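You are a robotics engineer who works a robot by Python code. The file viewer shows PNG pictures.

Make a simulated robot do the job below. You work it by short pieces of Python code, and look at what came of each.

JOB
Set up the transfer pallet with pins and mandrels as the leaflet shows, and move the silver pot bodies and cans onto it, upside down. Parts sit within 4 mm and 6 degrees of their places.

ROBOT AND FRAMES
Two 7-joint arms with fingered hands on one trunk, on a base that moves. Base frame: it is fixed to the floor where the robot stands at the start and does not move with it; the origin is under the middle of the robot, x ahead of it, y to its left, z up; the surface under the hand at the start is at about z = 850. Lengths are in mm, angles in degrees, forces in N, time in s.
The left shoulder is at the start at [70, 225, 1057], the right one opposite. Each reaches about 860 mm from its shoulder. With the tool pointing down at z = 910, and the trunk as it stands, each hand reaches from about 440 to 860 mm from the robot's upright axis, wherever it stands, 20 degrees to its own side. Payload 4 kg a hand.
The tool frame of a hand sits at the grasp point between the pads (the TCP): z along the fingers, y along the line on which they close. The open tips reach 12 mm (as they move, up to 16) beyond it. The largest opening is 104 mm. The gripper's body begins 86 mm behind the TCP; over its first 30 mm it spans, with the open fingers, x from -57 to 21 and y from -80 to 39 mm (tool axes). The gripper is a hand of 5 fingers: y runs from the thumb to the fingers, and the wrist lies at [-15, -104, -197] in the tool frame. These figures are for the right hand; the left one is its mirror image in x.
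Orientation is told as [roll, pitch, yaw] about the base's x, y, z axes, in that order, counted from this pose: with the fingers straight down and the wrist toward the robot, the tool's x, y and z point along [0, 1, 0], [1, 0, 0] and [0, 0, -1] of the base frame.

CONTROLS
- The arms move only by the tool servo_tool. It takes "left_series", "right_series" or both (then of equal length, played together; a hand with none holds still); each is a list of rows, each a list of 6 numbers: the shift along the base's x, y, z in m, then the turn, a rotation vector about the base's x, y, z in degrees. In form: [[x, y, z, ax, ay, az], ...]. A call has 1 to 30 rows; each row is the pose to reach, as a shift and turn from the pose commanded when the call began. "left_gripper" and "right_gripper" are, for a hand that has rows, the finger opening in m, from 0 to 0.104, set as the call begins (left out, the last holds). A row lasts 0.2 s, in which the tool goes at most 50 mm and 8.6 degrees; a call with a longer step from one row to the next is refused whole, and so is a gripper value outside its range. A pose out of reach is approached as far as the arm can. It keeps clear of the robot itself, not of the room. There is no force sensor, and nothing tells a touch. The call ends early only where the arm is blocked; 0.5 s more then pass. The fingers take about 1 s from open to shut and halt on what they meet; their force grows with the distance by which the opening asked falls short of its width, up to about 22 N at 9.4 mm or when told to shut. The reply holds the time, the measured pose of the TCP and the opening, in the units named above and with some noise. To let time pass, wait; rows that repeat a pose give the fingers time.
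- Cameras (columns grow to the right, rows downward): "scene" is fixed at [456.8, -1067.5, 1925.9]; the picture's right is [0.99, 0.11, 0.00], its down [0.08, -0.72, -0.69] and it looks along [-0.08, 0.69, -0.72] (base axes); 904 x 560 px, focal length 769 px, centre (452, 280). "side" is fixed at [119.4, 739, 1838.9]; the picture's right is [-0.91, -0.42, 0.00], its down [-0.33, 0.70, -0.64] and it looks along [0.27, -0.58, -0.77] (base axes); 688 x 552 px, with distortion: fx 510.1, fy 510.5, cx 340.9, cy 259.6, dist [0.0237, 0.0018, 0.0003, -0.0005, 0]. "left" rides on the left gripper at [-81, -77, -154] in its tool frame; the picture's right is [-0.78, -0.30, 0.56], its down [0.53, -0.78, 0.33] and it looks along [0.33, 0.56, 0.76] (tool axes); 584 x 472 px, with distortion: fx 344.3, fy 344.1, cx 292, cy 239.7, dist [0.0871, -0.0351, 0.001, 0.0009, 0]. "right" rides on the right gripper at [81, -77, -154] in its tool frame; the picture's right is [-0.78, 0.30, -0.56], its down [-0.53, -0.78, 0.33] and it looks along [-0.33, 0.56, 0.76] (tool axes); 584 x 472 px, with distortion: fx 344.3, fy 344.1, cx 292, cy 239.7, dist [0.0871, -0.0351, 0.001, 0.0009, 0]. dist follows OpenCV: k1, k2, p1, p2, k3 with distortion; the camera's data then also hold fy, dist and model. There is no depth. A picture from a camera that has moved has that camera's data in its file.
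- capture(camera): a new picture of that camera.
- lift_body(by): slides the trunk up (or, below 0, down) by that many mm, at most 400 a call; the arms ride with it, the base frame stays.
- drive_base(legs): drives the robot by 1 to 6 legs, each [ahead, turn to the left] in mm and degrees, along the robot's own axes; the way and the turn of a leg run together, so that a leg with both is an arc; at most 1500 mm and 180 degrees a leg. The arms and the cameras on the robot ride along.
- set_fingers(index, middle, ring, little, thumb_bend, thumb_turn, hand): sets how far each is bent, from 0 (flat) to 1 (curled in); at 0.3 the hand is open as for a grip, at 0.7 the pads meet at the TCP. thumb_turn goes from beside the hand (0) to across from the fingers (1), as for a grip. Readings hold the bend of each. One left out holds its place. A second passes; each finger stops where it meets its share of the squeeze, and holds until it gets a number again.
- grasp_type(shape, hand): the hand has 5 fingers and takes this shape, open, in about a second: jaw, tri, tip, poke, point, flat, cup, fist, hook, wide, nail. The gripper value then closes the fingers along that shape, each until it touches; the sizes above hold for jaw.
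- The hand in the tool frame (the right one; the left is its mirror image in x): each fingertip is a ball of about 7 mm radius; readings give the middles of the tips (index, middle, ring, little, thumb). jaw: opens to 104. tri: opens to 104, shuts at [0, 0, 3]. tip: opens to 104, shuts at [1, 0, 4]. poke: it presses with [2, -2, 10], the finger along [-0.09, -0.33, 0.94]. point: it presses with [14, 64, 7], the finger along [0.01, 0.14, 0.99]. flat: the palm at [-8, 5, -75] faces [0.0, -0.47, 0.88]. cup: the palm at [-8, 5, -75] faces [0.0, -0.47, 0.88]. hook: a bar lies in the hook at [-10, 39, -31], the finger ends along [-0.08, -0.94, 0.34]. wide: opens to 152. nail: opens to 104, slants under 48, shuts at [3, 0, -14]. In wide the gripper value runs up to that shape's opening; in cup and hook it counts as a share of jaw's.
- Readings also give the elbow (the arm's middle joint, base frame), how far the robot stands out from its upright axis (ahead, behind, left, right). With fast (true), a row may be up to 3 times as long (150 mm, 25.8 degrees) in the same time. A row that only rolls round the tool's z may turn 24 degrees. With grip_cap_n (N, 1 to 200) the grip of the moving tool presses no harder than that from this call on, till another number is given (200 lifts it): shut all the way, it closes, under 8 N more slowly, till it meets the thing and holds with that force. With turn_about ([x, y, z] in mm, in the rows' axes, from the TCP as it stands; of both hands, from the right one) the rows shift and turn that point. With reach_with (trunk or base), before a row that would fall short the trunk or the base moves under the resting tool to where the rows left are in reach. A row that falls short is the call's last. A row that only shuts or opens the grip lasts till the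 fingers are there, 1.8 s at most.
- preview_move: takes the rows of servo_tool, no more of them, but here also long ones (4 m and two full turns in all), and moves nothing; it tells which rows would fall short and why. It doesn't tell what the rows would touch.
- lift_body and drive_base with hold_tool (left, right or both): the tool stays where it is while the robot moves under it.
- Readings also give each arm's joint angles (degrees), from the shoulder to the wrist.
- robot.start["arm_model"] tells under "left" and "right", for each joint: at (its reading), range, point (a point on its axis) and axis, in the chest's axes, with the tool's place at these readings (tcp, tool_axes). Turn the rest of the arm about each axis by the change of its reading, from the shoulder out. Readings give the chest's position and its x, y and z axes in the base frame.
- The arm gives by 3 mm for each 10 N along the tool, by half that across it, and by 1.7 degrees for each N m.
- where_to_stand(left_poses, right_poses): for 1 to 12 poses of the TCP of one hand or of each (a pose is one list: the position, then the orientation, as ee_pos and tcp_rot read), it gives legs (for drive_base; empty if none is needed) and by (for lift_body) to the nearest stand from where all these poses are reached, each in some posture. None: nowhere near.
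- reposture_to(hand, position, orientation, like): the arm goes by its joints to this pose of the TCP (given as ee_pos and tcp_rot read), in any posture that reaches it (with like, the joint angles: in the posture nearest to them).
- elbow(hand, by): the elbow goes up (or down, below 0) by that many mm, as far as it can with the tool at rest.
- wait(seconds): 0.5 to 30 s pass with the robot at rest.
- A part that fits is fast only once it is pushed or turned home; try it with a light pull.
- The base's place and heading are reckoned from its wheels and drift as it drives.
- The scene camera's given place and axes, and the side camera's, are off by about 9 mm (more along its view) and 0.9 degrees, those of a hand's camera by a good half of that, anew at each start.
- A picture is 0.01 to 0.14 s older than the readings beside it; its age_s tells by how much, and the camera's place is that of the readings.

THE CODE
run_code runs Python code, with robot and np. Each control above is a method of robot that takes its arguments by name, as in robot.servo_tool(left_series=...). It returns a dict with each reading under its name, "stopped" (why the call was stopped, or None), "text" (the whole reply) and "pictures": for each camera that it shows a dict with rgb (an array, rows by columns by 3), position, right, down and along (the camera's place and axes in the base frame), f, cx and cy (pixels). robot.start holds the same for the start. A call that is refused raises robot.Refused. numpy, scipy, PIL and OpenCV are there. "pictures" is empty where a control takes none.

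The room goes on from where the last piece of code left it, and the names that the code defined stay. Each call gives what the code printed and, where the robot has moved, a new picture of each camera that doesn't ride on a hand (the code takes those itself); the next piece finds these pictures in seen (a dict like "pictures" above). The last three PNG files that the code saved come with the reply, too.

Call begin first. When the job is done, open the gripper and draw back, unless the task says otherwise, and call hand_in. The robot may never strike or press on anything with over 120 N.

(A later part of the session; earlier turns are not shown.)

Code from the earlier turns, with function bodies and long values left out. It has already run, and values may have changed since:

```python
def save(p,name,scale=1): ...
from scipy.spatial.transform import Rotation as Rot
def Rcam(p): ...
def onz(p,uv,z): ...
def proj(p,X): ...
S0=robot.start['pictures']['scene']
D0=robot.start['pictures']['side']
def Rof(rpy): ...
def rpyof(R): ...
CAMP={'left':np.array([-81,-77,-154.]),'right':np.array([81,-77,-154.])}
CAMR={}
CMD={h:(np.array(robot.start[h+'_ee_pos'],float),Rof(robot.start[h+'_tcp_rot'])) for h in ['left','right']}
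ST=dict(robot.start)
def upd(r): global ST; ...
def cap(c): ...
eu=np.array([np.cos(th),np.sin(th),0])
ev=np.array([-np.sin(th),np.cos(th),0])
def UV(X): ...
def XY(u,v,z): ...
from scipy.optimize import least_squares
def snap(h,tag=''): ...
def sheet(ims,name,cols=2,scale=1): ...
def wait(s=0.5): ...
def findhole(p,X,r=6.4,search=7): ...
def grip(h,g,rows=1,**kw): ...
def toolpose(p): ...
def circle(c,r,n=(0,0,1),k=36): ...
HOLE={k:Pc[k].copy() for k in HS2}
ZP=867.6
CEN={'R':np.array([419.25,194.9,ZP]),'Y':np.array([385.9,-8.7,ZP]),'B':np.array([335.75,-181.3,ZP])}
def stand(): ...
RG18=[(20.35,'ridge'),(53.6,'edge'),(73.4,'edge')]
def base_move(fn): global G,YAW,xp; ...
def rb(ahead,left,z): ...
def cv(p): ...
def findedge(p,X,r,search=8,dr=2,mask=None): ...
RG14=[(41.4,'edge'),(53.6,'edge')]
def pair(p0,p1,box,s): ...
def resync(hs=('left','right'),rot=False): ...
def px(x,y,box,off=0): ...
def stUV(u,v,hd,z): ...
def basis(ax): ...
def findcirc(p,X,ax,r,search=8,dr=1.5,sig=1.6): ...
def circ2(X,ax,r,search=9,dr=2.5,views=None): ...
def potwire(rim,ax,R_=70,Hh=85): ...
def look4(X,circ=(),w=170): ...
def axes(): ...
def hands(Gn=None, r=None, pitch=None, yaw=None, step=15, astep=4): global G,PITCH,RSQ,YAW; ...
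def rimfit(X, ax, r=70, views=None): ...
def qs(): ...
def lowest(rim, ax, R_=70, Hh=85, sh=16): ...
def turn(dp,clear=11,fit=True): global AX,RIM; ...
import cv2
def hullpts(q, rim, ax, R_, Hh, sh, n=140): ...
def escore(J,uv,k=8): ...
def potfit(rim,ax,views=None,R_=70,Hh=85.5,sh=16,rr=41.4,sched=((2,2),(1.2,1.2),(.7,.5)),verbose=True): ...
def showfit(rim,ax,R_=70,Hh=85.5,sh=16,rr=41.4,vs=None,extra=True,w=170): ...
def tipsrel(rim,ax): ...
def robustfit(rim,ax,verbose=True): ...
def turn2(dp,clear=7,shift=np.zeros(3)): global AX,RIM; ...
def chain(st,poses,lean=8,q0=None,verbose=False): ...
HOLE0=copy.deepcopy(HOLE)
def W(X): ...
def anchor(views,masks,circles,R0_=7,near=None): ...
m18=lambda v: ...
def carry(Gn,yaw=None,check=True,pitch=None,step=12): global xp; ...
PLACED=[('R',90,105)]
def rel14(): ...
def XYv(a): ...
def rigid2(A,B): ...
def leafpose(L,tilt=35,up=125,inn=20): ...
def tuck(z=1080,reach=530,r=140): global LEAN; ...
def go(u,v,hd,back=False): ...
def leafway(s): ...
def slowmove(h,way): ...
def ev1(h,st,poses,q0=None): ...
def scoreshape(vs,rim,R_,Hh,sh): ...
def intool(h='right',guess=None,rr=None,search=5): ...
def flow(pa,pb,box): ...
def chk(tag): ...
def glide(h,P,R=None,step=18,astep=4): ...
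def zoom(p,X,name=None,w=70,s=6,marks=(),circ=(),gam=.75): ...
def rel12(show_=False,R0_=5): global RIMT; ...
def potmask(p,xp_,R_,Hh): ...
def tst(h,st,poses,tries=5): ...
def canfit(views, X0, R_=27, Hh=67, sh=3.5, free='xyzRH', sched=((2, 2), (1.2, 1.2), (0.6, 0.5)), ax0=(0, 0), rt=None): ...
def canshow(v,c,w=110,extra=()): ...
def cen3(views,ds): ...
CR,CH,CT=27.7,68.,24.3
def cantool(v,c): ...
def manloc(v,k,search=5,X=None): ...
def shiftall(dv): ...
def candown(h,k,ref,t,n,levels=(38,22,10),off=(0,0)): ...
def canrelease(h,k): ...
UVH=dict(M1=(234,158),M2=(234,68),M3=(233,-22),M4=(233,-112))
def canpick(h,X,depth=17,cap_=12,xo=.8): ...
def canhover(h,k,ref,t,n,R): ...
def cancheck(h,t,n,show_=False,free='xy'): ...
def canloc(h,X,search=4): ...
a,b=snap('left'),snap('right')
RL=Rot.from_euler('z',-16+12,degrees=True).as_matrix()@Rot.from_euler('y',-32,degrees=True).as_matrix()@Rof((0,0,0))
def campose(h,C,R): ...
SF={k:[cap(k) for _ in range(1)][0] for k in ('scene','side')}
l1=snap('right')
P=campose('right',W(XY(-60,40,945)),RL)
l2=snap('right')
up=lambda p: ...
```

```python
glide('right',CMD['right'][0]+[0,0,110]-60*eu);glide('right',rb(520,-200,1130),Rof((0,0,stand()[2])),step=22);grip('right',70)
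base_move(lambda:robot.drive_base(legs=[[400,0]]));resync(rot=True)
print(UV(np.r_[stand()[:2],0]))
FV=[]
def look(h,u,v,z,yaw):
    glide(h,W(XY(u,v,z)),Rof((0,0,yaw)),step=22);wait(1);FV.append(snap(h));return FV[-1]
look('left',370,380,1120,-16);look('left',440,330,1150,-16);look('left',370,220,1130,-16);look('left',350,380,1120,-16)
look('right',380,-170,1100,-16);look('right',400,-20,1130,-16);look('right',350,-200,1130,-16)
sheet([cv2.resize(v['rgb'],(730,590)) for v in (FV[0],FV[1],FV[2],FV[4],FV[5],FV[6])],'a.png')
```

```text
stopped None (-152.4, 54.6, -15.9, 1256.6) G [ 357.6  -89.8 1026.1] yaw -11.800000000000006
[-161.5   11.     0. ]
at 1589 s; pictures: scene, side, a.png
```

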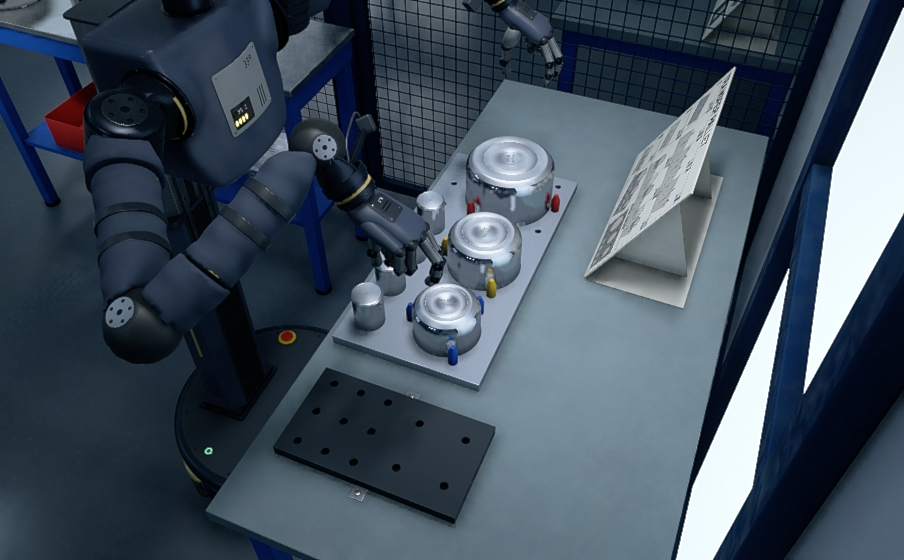

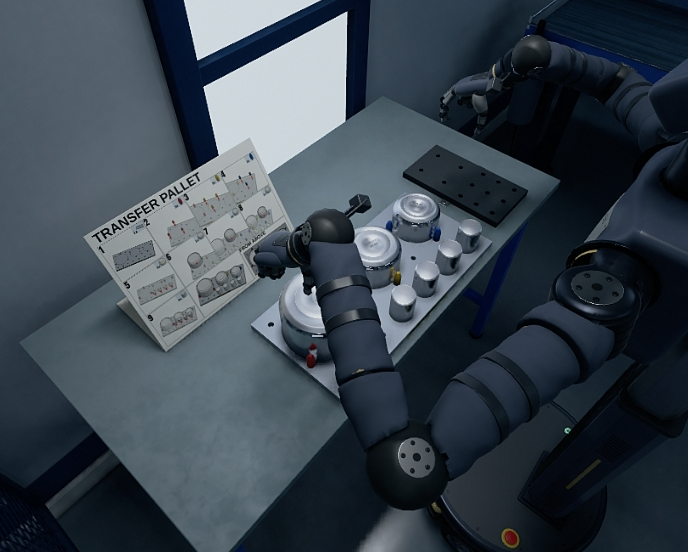

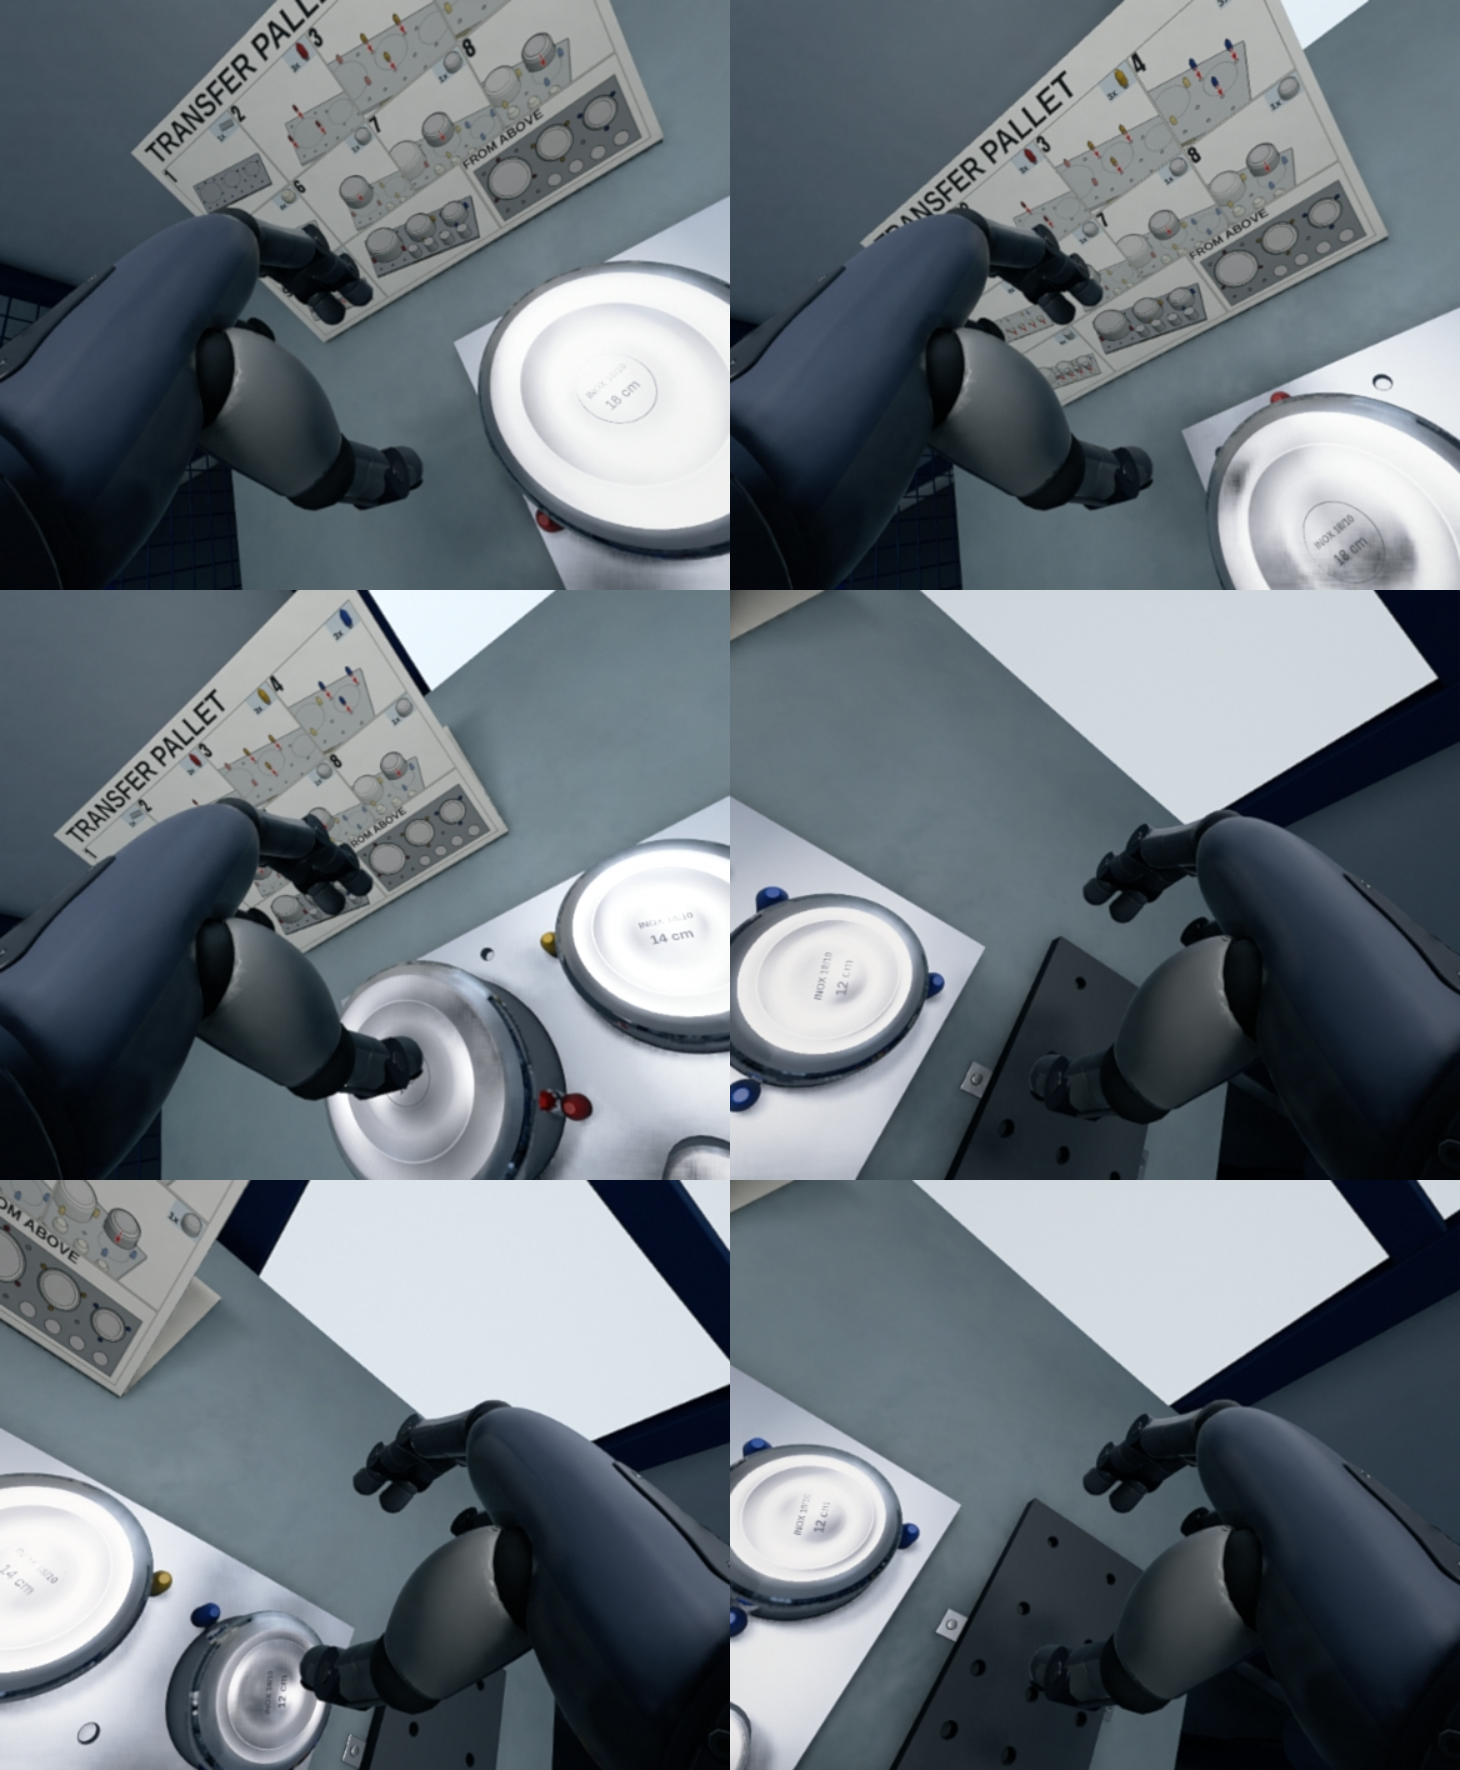

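```python
look('right',300,-250,1130,-16)
FV=[]
look('left',270,330,1130,-16);look('left',290,230,1170,-16);look('left',290,100,1170,-16);look('left',290,330,1150,-16)
look('right',290,-100,1130,-16);look('right',290,0,1170,-16);look('right',320,-200,1130,-16)
def occluded(v,X):
    q=cv(v);C=q['position'];u=proj(q,X)
    if not (8<u[0]<576 and 8<u[1]<464) or (X-C)@q['along']<50: return True
    S=C+(X-C)*np.linspace(0,.985,200)[:,None]
    for c_,r_,h_ in [(CEN[n],r_,h_) for n,r_,h_ in PLACED]+[(HOLE[k],28,70) for k in UVH]:
        if ((np.linalg.norm((S-c_)[:,:2],axis=1)<r_+3)&(S[:,2]<ZP+h_)).any(): return True
    return False
def regview(v):
    q0=cv(v);piv=toolpose(v)[0].copy();piv[2]=ZP;x=np.zeros(6)
    def mk(x):
        R=Rot.from_rotvec(x[3:],degrees=True).as_matrix();q=dict(q0);q['position']=R@(q0['position']-piv)+piv+x[:3];q['right'],q['down'],q['along']=(R@Rcam(q0)).T;return q
    for R_ in (7,2):
        w=dict(v,fix=mk(x));ob={}
        for k,X in HOLE.items():
            if k[0]=='M': continue
            if k[0]=='d':
                if occluded(w,X): continue
                d=findhole(w['fix'],X,search=R_)
                if d and d['rms']<.35: ob[k]=(X,d['uv'],.3)
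            else:
                X=X+[0,0,40]
                if occluded(w,X): continue
                d=findedge(w,X,3.7,search=R_,dr=.5)
                if d['score']>.45 and abs(d['r']-3.7)<.8: ob[k]=(X,d['uv'],.5)
        def f(x):
            q=mk(x);r=np.concatenate([(onz(q,uv,X[2])-X)[:2]/s for X,uv,s in ob.values()]+[np.zeros(1)]);r=np.sign(r)*np.sqrt(np.log1p(r*r))
            return np.r_[r,x[:2]/6,x[2]/1.2,x[3:5]/.2,x[5]/.5]
        x=least_squares(f,x).x
    q=mk(x);print('reg',np.round(x,1).tolist(),{k:np.round((onz(q,uv,X[2])-X)[:2],1).tolist() for k,(X,uv,s) in ob.items()})
    return dict(v,fix=q),len(ob)
RV=[regview(v) for v in FV]
sheet([cv2.resize(v['rgb'],(730,590)) for v in FV[:3]+FV[4:]],'a.png')
```

```text
reg [-2.2, -2.3, -0.5, 0.0, 0.0, 0.7] {'R2': [0.3, 0.6], 'Y1': [0.1, -0.1], 'd4': [0.1, -0.4], 'd5': [-0.1, -0.0], 'd6': [-0.1, 0.4]}
reg [-2.0, -1.9, 0.0, -0.0, 0.0, 0.7] {'R3': [-0.5, -0.1], 'Y3': [0.1, 0.6], 'd2': [0.0, -0.0], 'd4': [0.1, 0.0], 'd5': [-0.0, 0.0], 'd6': [-0.0, -0.1]}
reg [1.8, -2.2, 0.9, 0.1, -0.0, 0.7] {'Y2': [0.1, -0.2], 'Y3': [0.3, 0.2], 'B1': [0.1, 0.1], 'd3': [-0.2, 0.2], 'd5': [0.1, -0.0], 'd6': [-0.1, -0.3]}
reg [-1.9, -1.8, 0.4, 0.0, 0.0, 0.7] {'R3': [-0.6, 0.1], 'Y1': [0.1, -0.1], 'd4': [0.1, -0.2], 'd5': [-0.0, 0.0], 'd6': [-0.0, 0.5]}
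reg [6.0, -2.2, -0.4, -0.0, 0.1, 0.6] {'Y2': [0.4, -0.5], 'B1': [0.1, 0.1], 'B3': [-0.7, 0.3], 'd3': [-0.1, -0.0]}
reg [2.8, -1.8, -0.7, -0.0, 0.0, 0.9] {'Y3': [0.3, 0.0], 'B1': [0.2, 0.1], 'B3': [-0.6, -0.1], 'd2': [0.1, -0.0], 'd3': [-0.1, -0.0]}
reg [5.5, -1.7, -0.1, -0.0, 0.0, 0.5] {'B2': [-0.1, -0.4], 'B3': [0.1, 0.4]}
at 1615 s; pictures: scene, side, a.png
```

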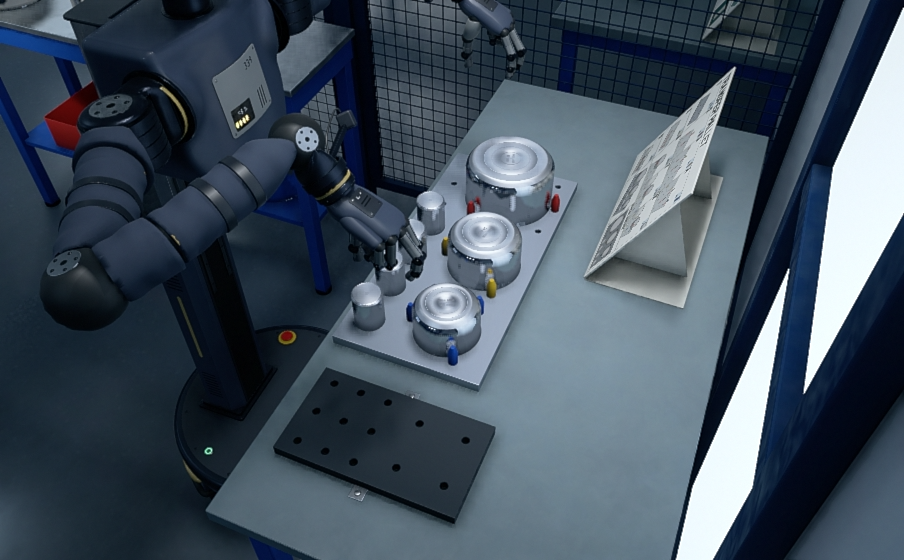

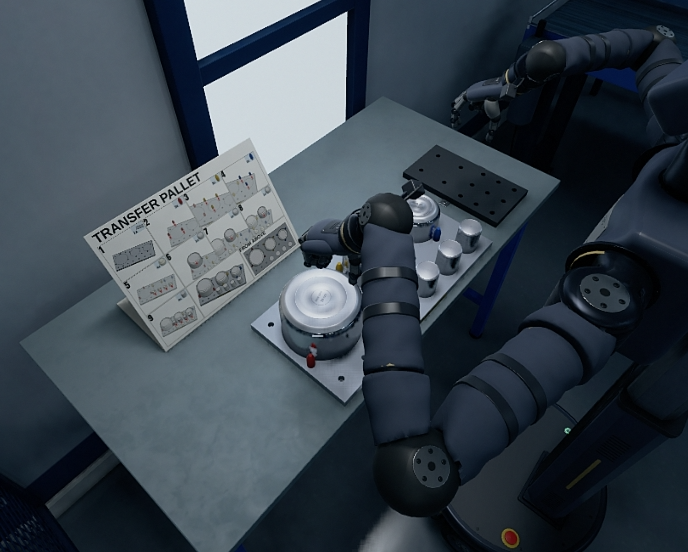

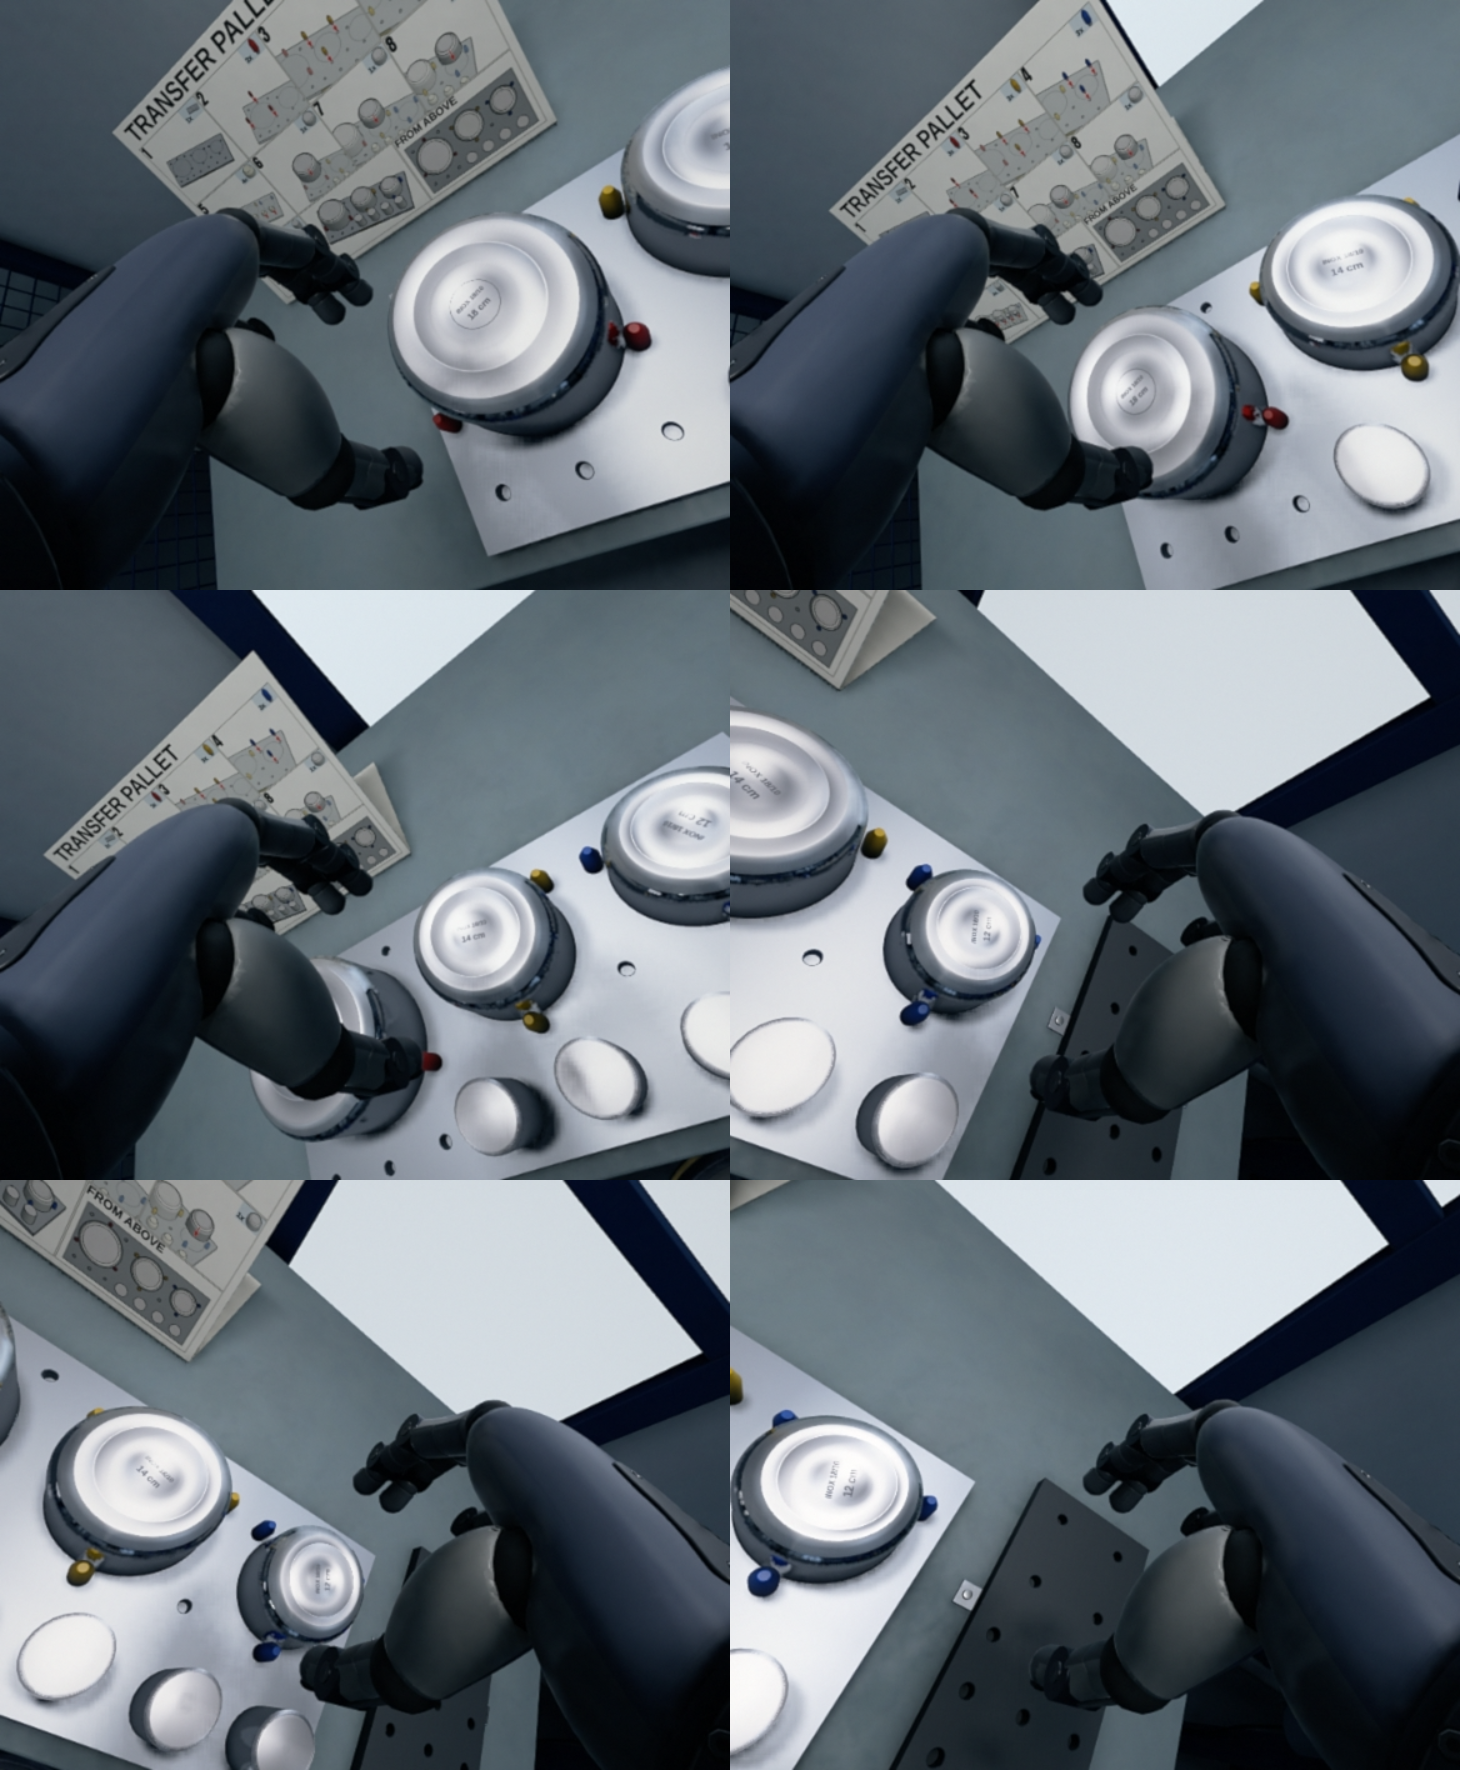

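```python
V=[v for v,n in RV];ims=[]
print(RG18,RG14)
for n,R_,H_,sh_,rr_,idx in (('R',90,105,20,53,(0,1,3)),('Y',70,85.5,16,41.4,(1,2,5)),('B',60,74,20,35.9,(4,5,6))):
    r_,n_=potfit(CEN[n],np.array([0,0,-1.]),views=[V[i] for i in idx],R_=R_,Hh=H_,sh=sh_,rr=rr_,verbose=False)
    print(n,'rim-place',np.round(r_-CEN[n],1).tolist(),'top',np.round(r_-n_*H_-CEN[n]-[0,0,H_],1).tolist(),'tilt',np.round(np.degrees(n_[:2]),1).tolist())
    v=V[idx[0]];ims.append(zoom(v,CEN[n]+[0,0,50],w=125,s=2.8,circ=[circle(CEN[n],R_,k=70),circle(CEN[n]+[0,0,H_],rr_,k=40)]))
for k,idx in (('M1',(1,2)),('M2',(2,5)),('M3',(4,5)),('M4',(4,5))):
    X=HOLE[k]+[0,0,70];c=canfit([V[i] for i in idx],X,27.5,70,4,free='xyz',rt=CT);print(k,np.round(c['X']-X,1).tolist(),c['score'])
ims.append(zoom(SF['scene'],HOLE0['R1']+[0,0,20],w=30,s=11.6,circ=[circle(HOLE0['R1']+[0,0,40],3.7,k=12),circle(HOLE0['R1'],9,k=20)]))
sheet(ims,'a.png')
```

```text
[(20.35, 'ridge'), (53.6, 'edge'), (73.4, 'edge')] [(41.4, 'edge'), (53.6, 'edge')]
R rim-place [-1.7, -0.0, -2.7] top [-0.6, -2.4, -2.7] tilt [-0.6, 1.3]
Y rim-place [-0.7, 1.1, -4.1] top [-0.5, 0.9, -4.1] tilt [-0.2, 0.1]
B rim-place [-0.6, -1.6, -0.6] top [-0.7, -1.0, -0.6] tilt [0.1, -0.5]
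M1 [1.2, 0.3, 2.8] 1.4
M2 [1.9, -0.2, 3.4] 1.51
M3 [-0.5, 0.1, 1.5] 1.36
M4 [0.5, 2.3, 9.6] 1.19
at 1615 s; pictures: a.png
```

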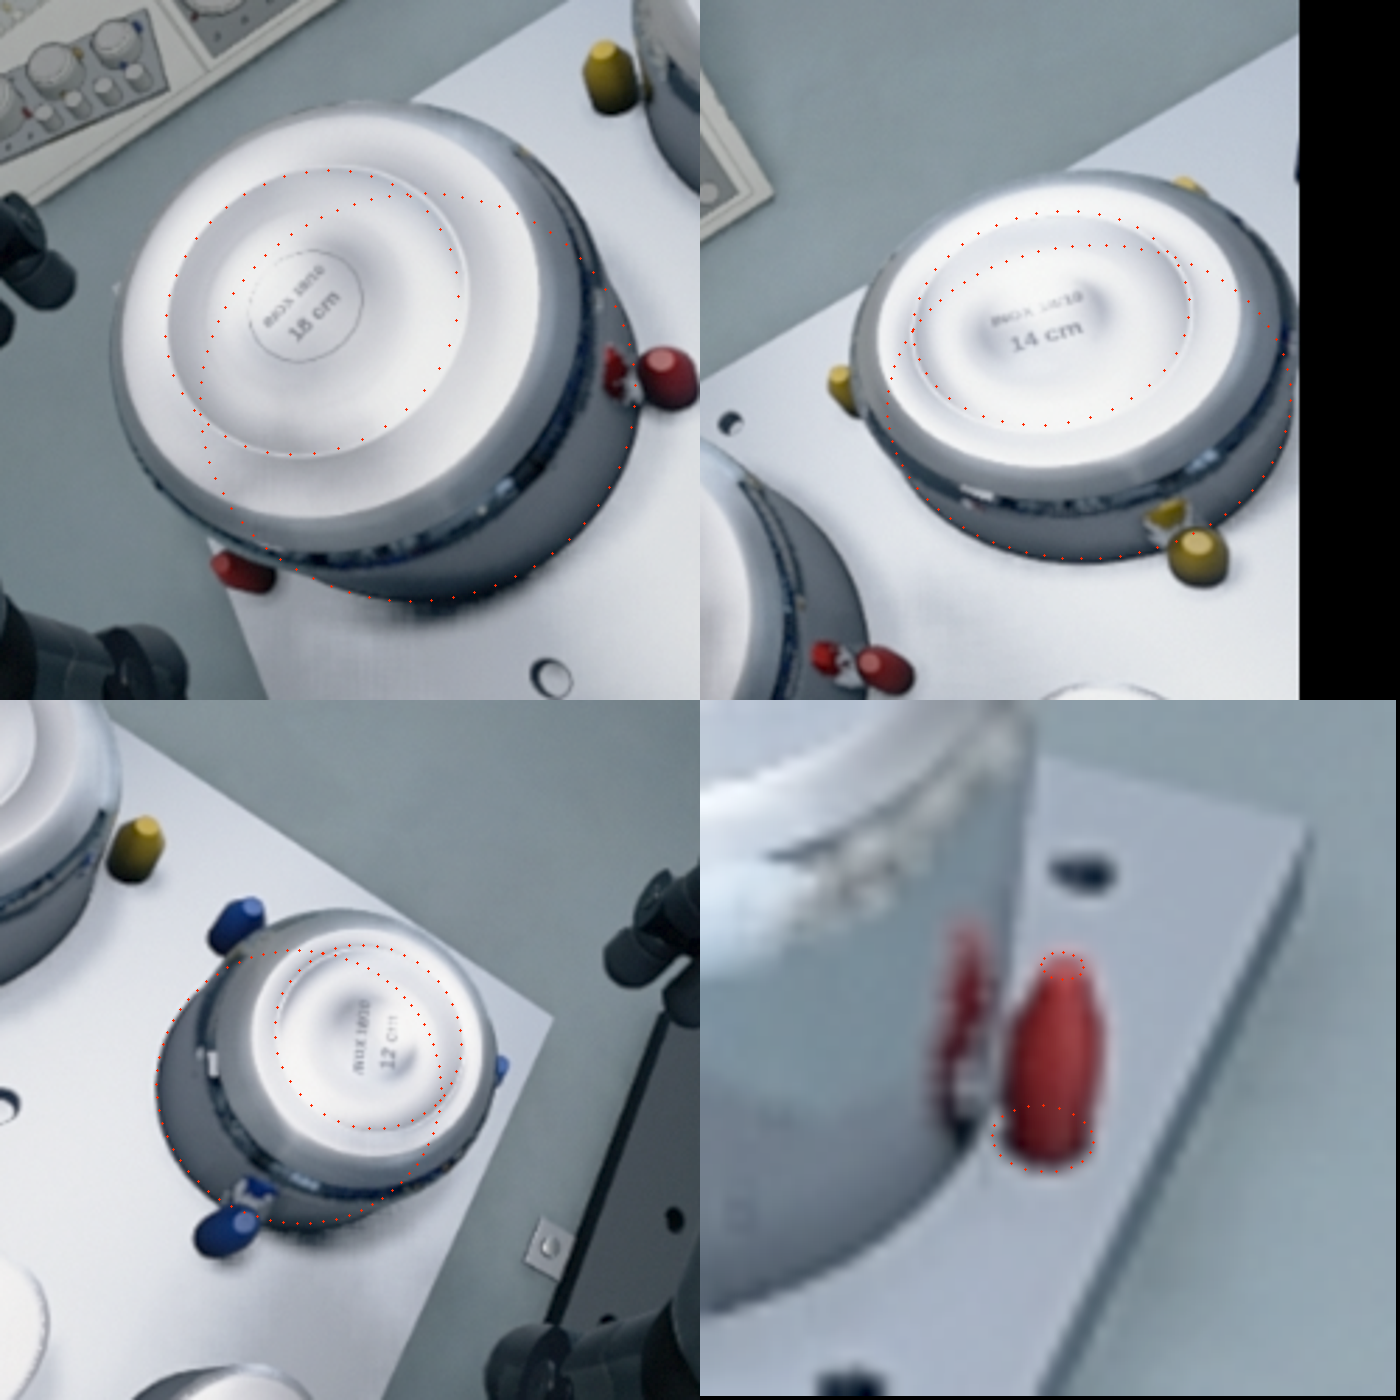

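```python
ims=[]
for k in UVH:
    X=HOLE0[k]+[0,0,70];c=canfit([SF['scene'],SF['side']],X,27.5,70,4,free='xyz',rt=CT,sched=((1,1.2),(.5,.5)));print('fixed cams',k,np.round(c['X']-X,1).tolist(),c['score'])
for v,ks in ((l1,('M3','M4')),(l2,('M1','M2'))):
    for k in ks:
        X=HOLE[k]+[0,0,70];best=None
        for dv in (-8,-4,0,4,8):
            c=canfit([v],X+ev*dv,27.5,70,4,free='yzH',rt=CT)
            if best is None or c['score']>best['score']: best=c
        c=best;print('low view',k,np.round(c['X']-X,1).tolist(),'H',round(c['H'],1),'rim z',round(c['X'][2]-c['H']-ZP,1),c['score']);ims.append(canshow(v,c,w=75))
sheet(ims,'a.png')
```

```text
fixed cams M1 [0.4, 1.5, -1.1] 1.28
fixed cams M2 [1.0, -0.7, 1.1] 1.25
fixed cams M3 [-1.4, -0.3, -0.0] 1.18
fixed cams M4 [-1.7, -0.6, -0.4] 1.24
low view M3 [-1.1, 0.5, -5.3] H 65.0 rim z -0.4 1.15
low view M4 [2.2, -1.2, 0.2] H 71.9 rim z -1.8 1.48
low view M1 [-1.1, 1.0, -5.6] H 63.2 rim z 1.2 1.1
low view M2 [2.2, 0.1, 0.4] H 70.5 rim z -0.1 1.36
at 1615 s; pictures: a.png
```

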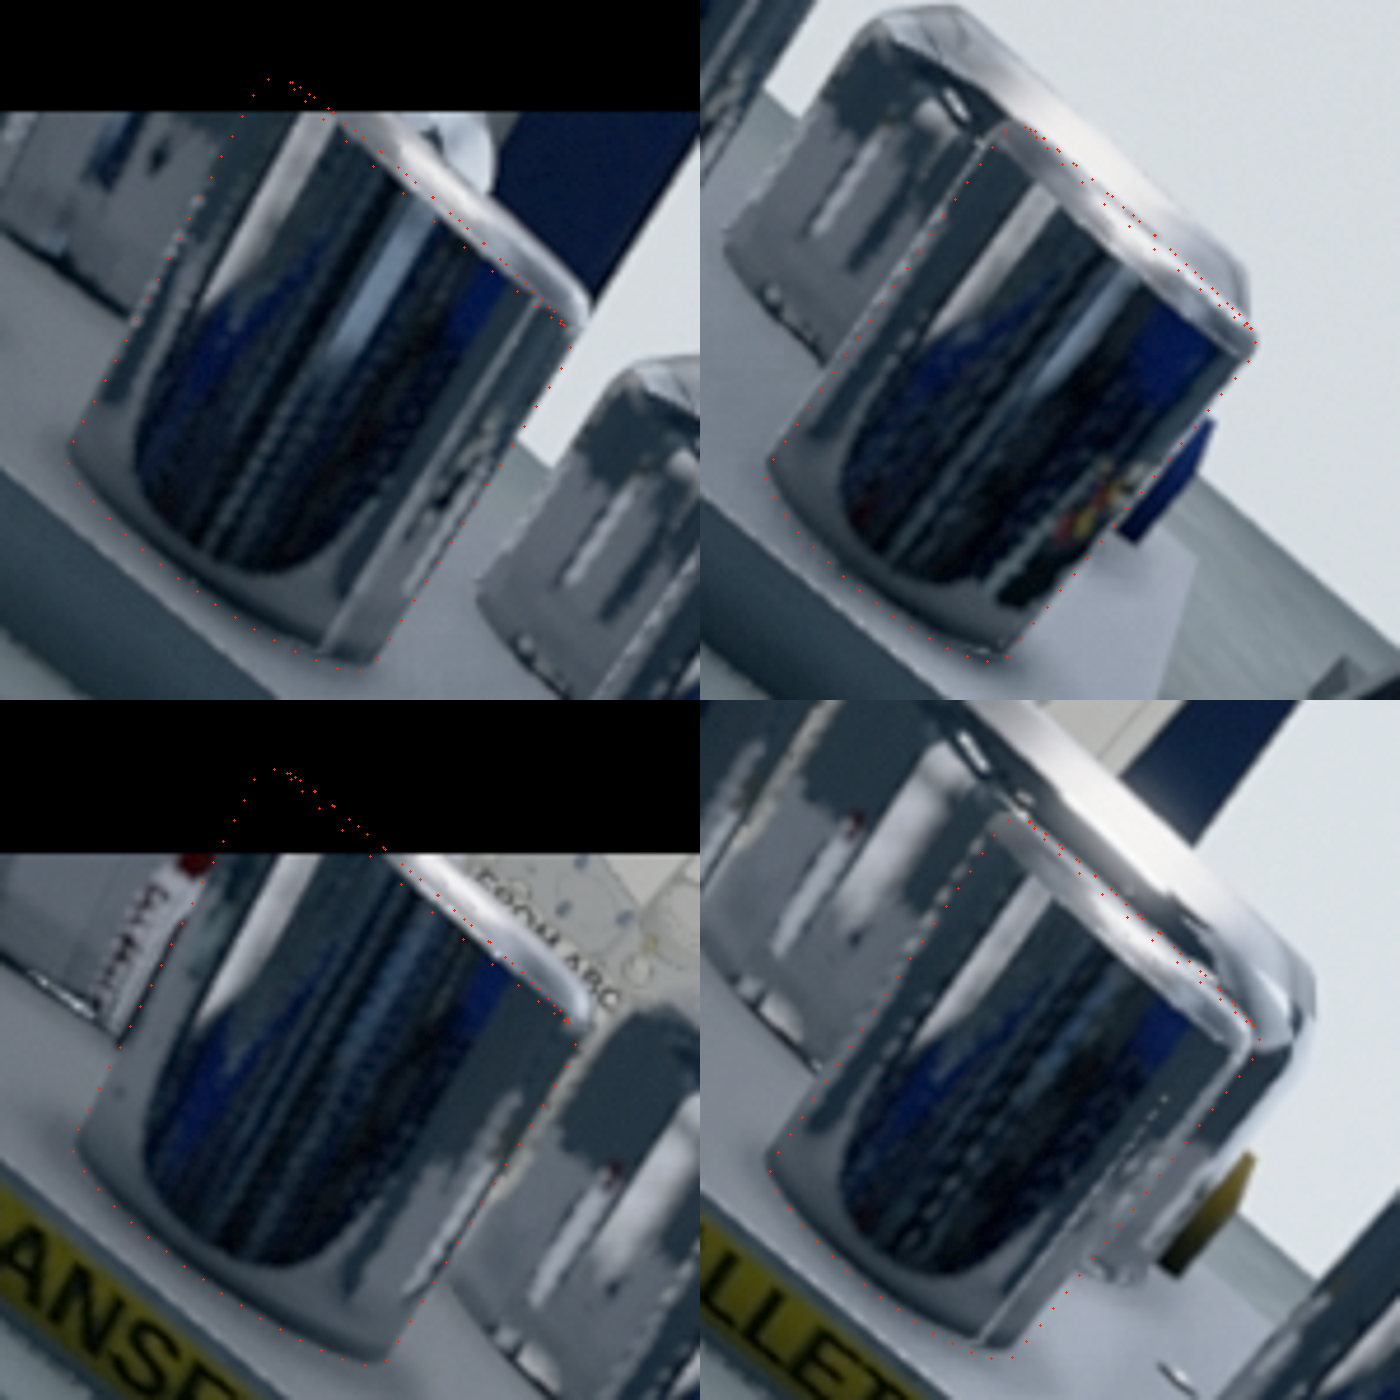

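```python
hd=stand()[2]
glide('left',rb(500,220,1140),Rof((0,0,hd)));glide('right',rb(500,-220,1140),Rof((0,0,hd)))
base_move(lambda:robot.drive_base(legs=[[-330,0]]));resync(rot=True)
for h in ('left','right'): upd(robot.grasp_type(shape='jaw',hand=h))
resync(rot=True)
for h in ('left','right'): grip(h,104)
wait(3)
s0=S0 if 'rgb' in S0 else S0['scene'];d0=D0 if 'rgb' in D0 else D0['side']
s1,d1=cap('scene'),cap('side')
save(np.vstack([s0['rgb'],s1['rgb']]),'a.png');save(np.hstack([d0['rgb'],d1['rgb']]),'b.png')
print(ST['left_finger_gap'],ST['right_finger_gap'],UV(ST['left_ee_pos']),UV(ST['right_ee_pos']))
```

```text
stopped None (-479.9, 140.5, -16.2, 1257.4) G [  29.3   -6.6 1026.4] yaw -12.100000000000005
101.7 103.6 [   4.7  229.2 1139.8] [   3.6 -211.  1140.3]
at 1627 s; pictures: scene, side, a.png, b.png
```

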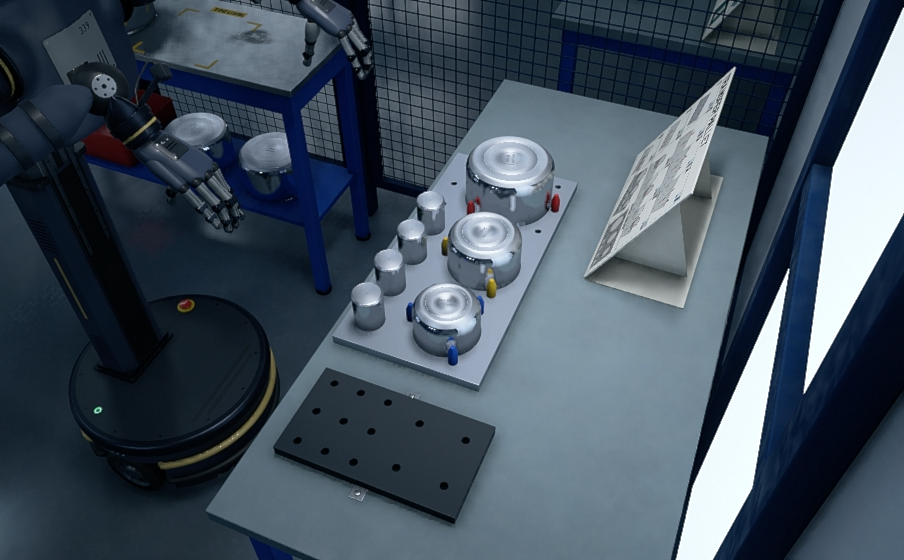

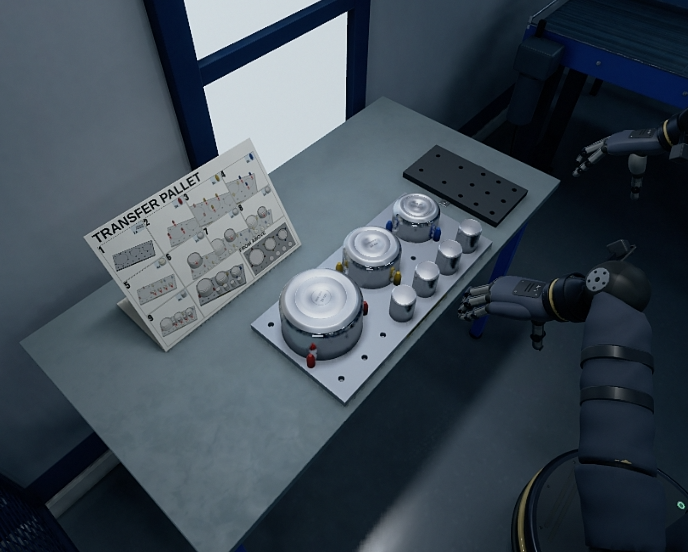

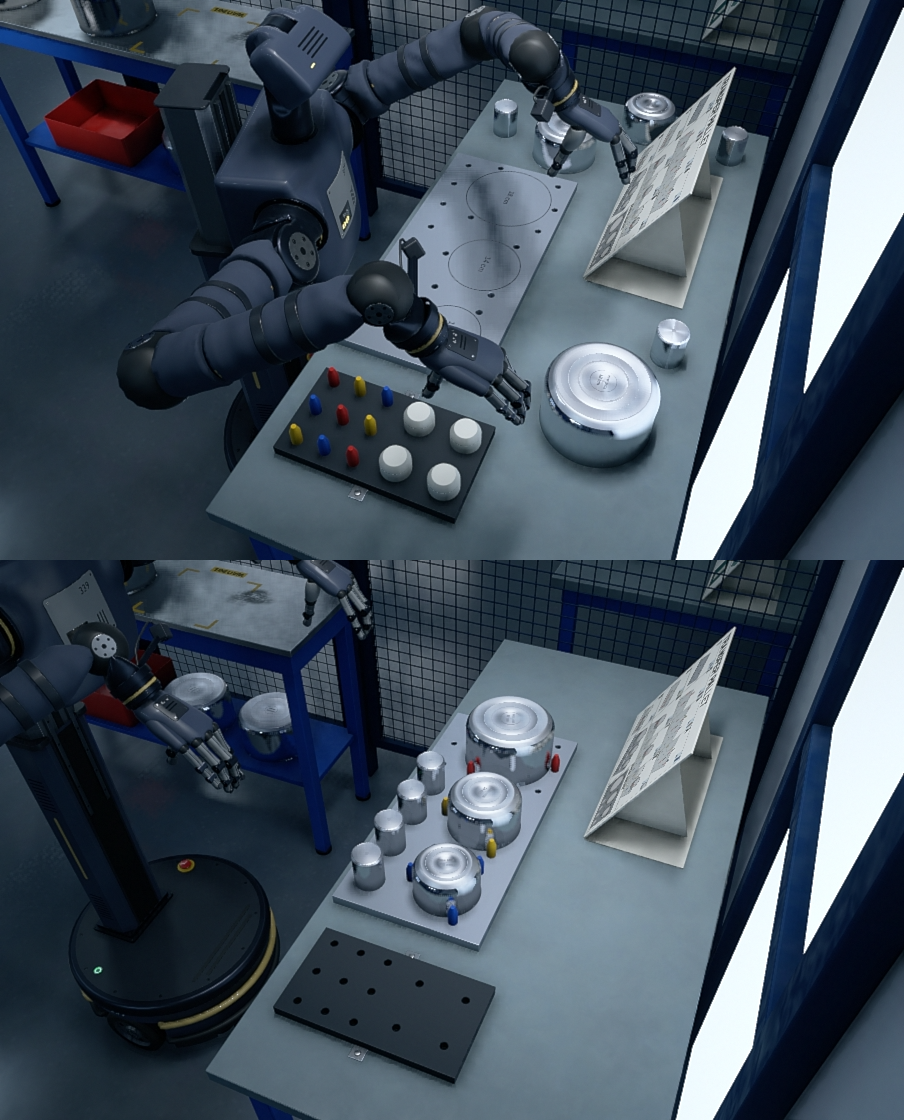

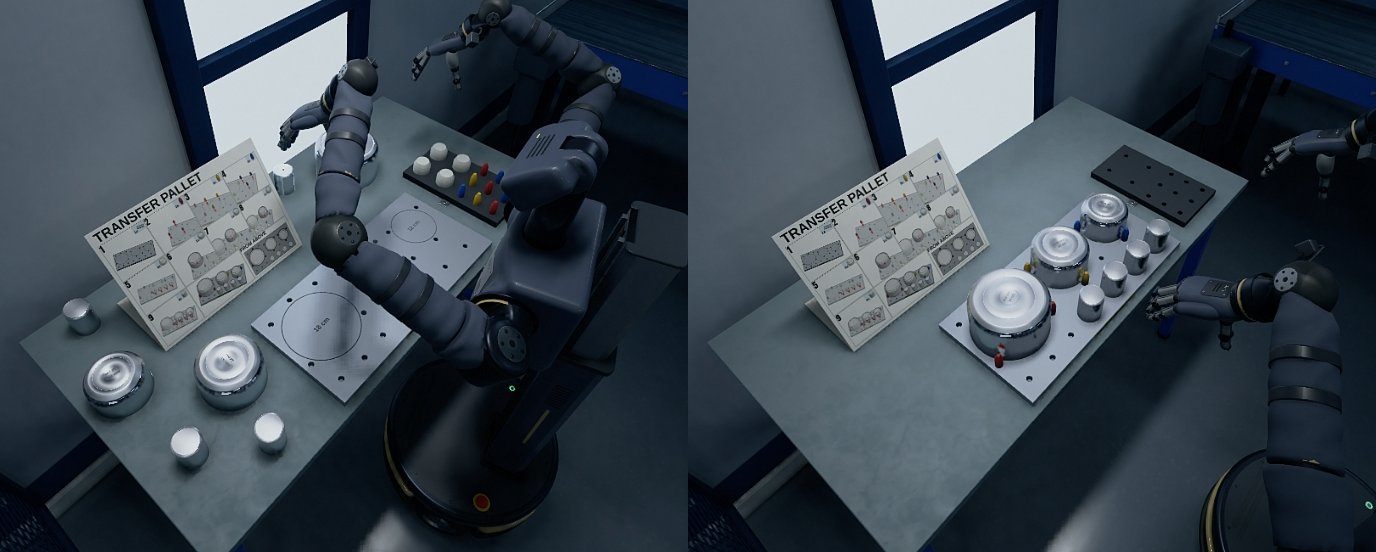

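Request:
hand_in()

```text
Handed in.
```

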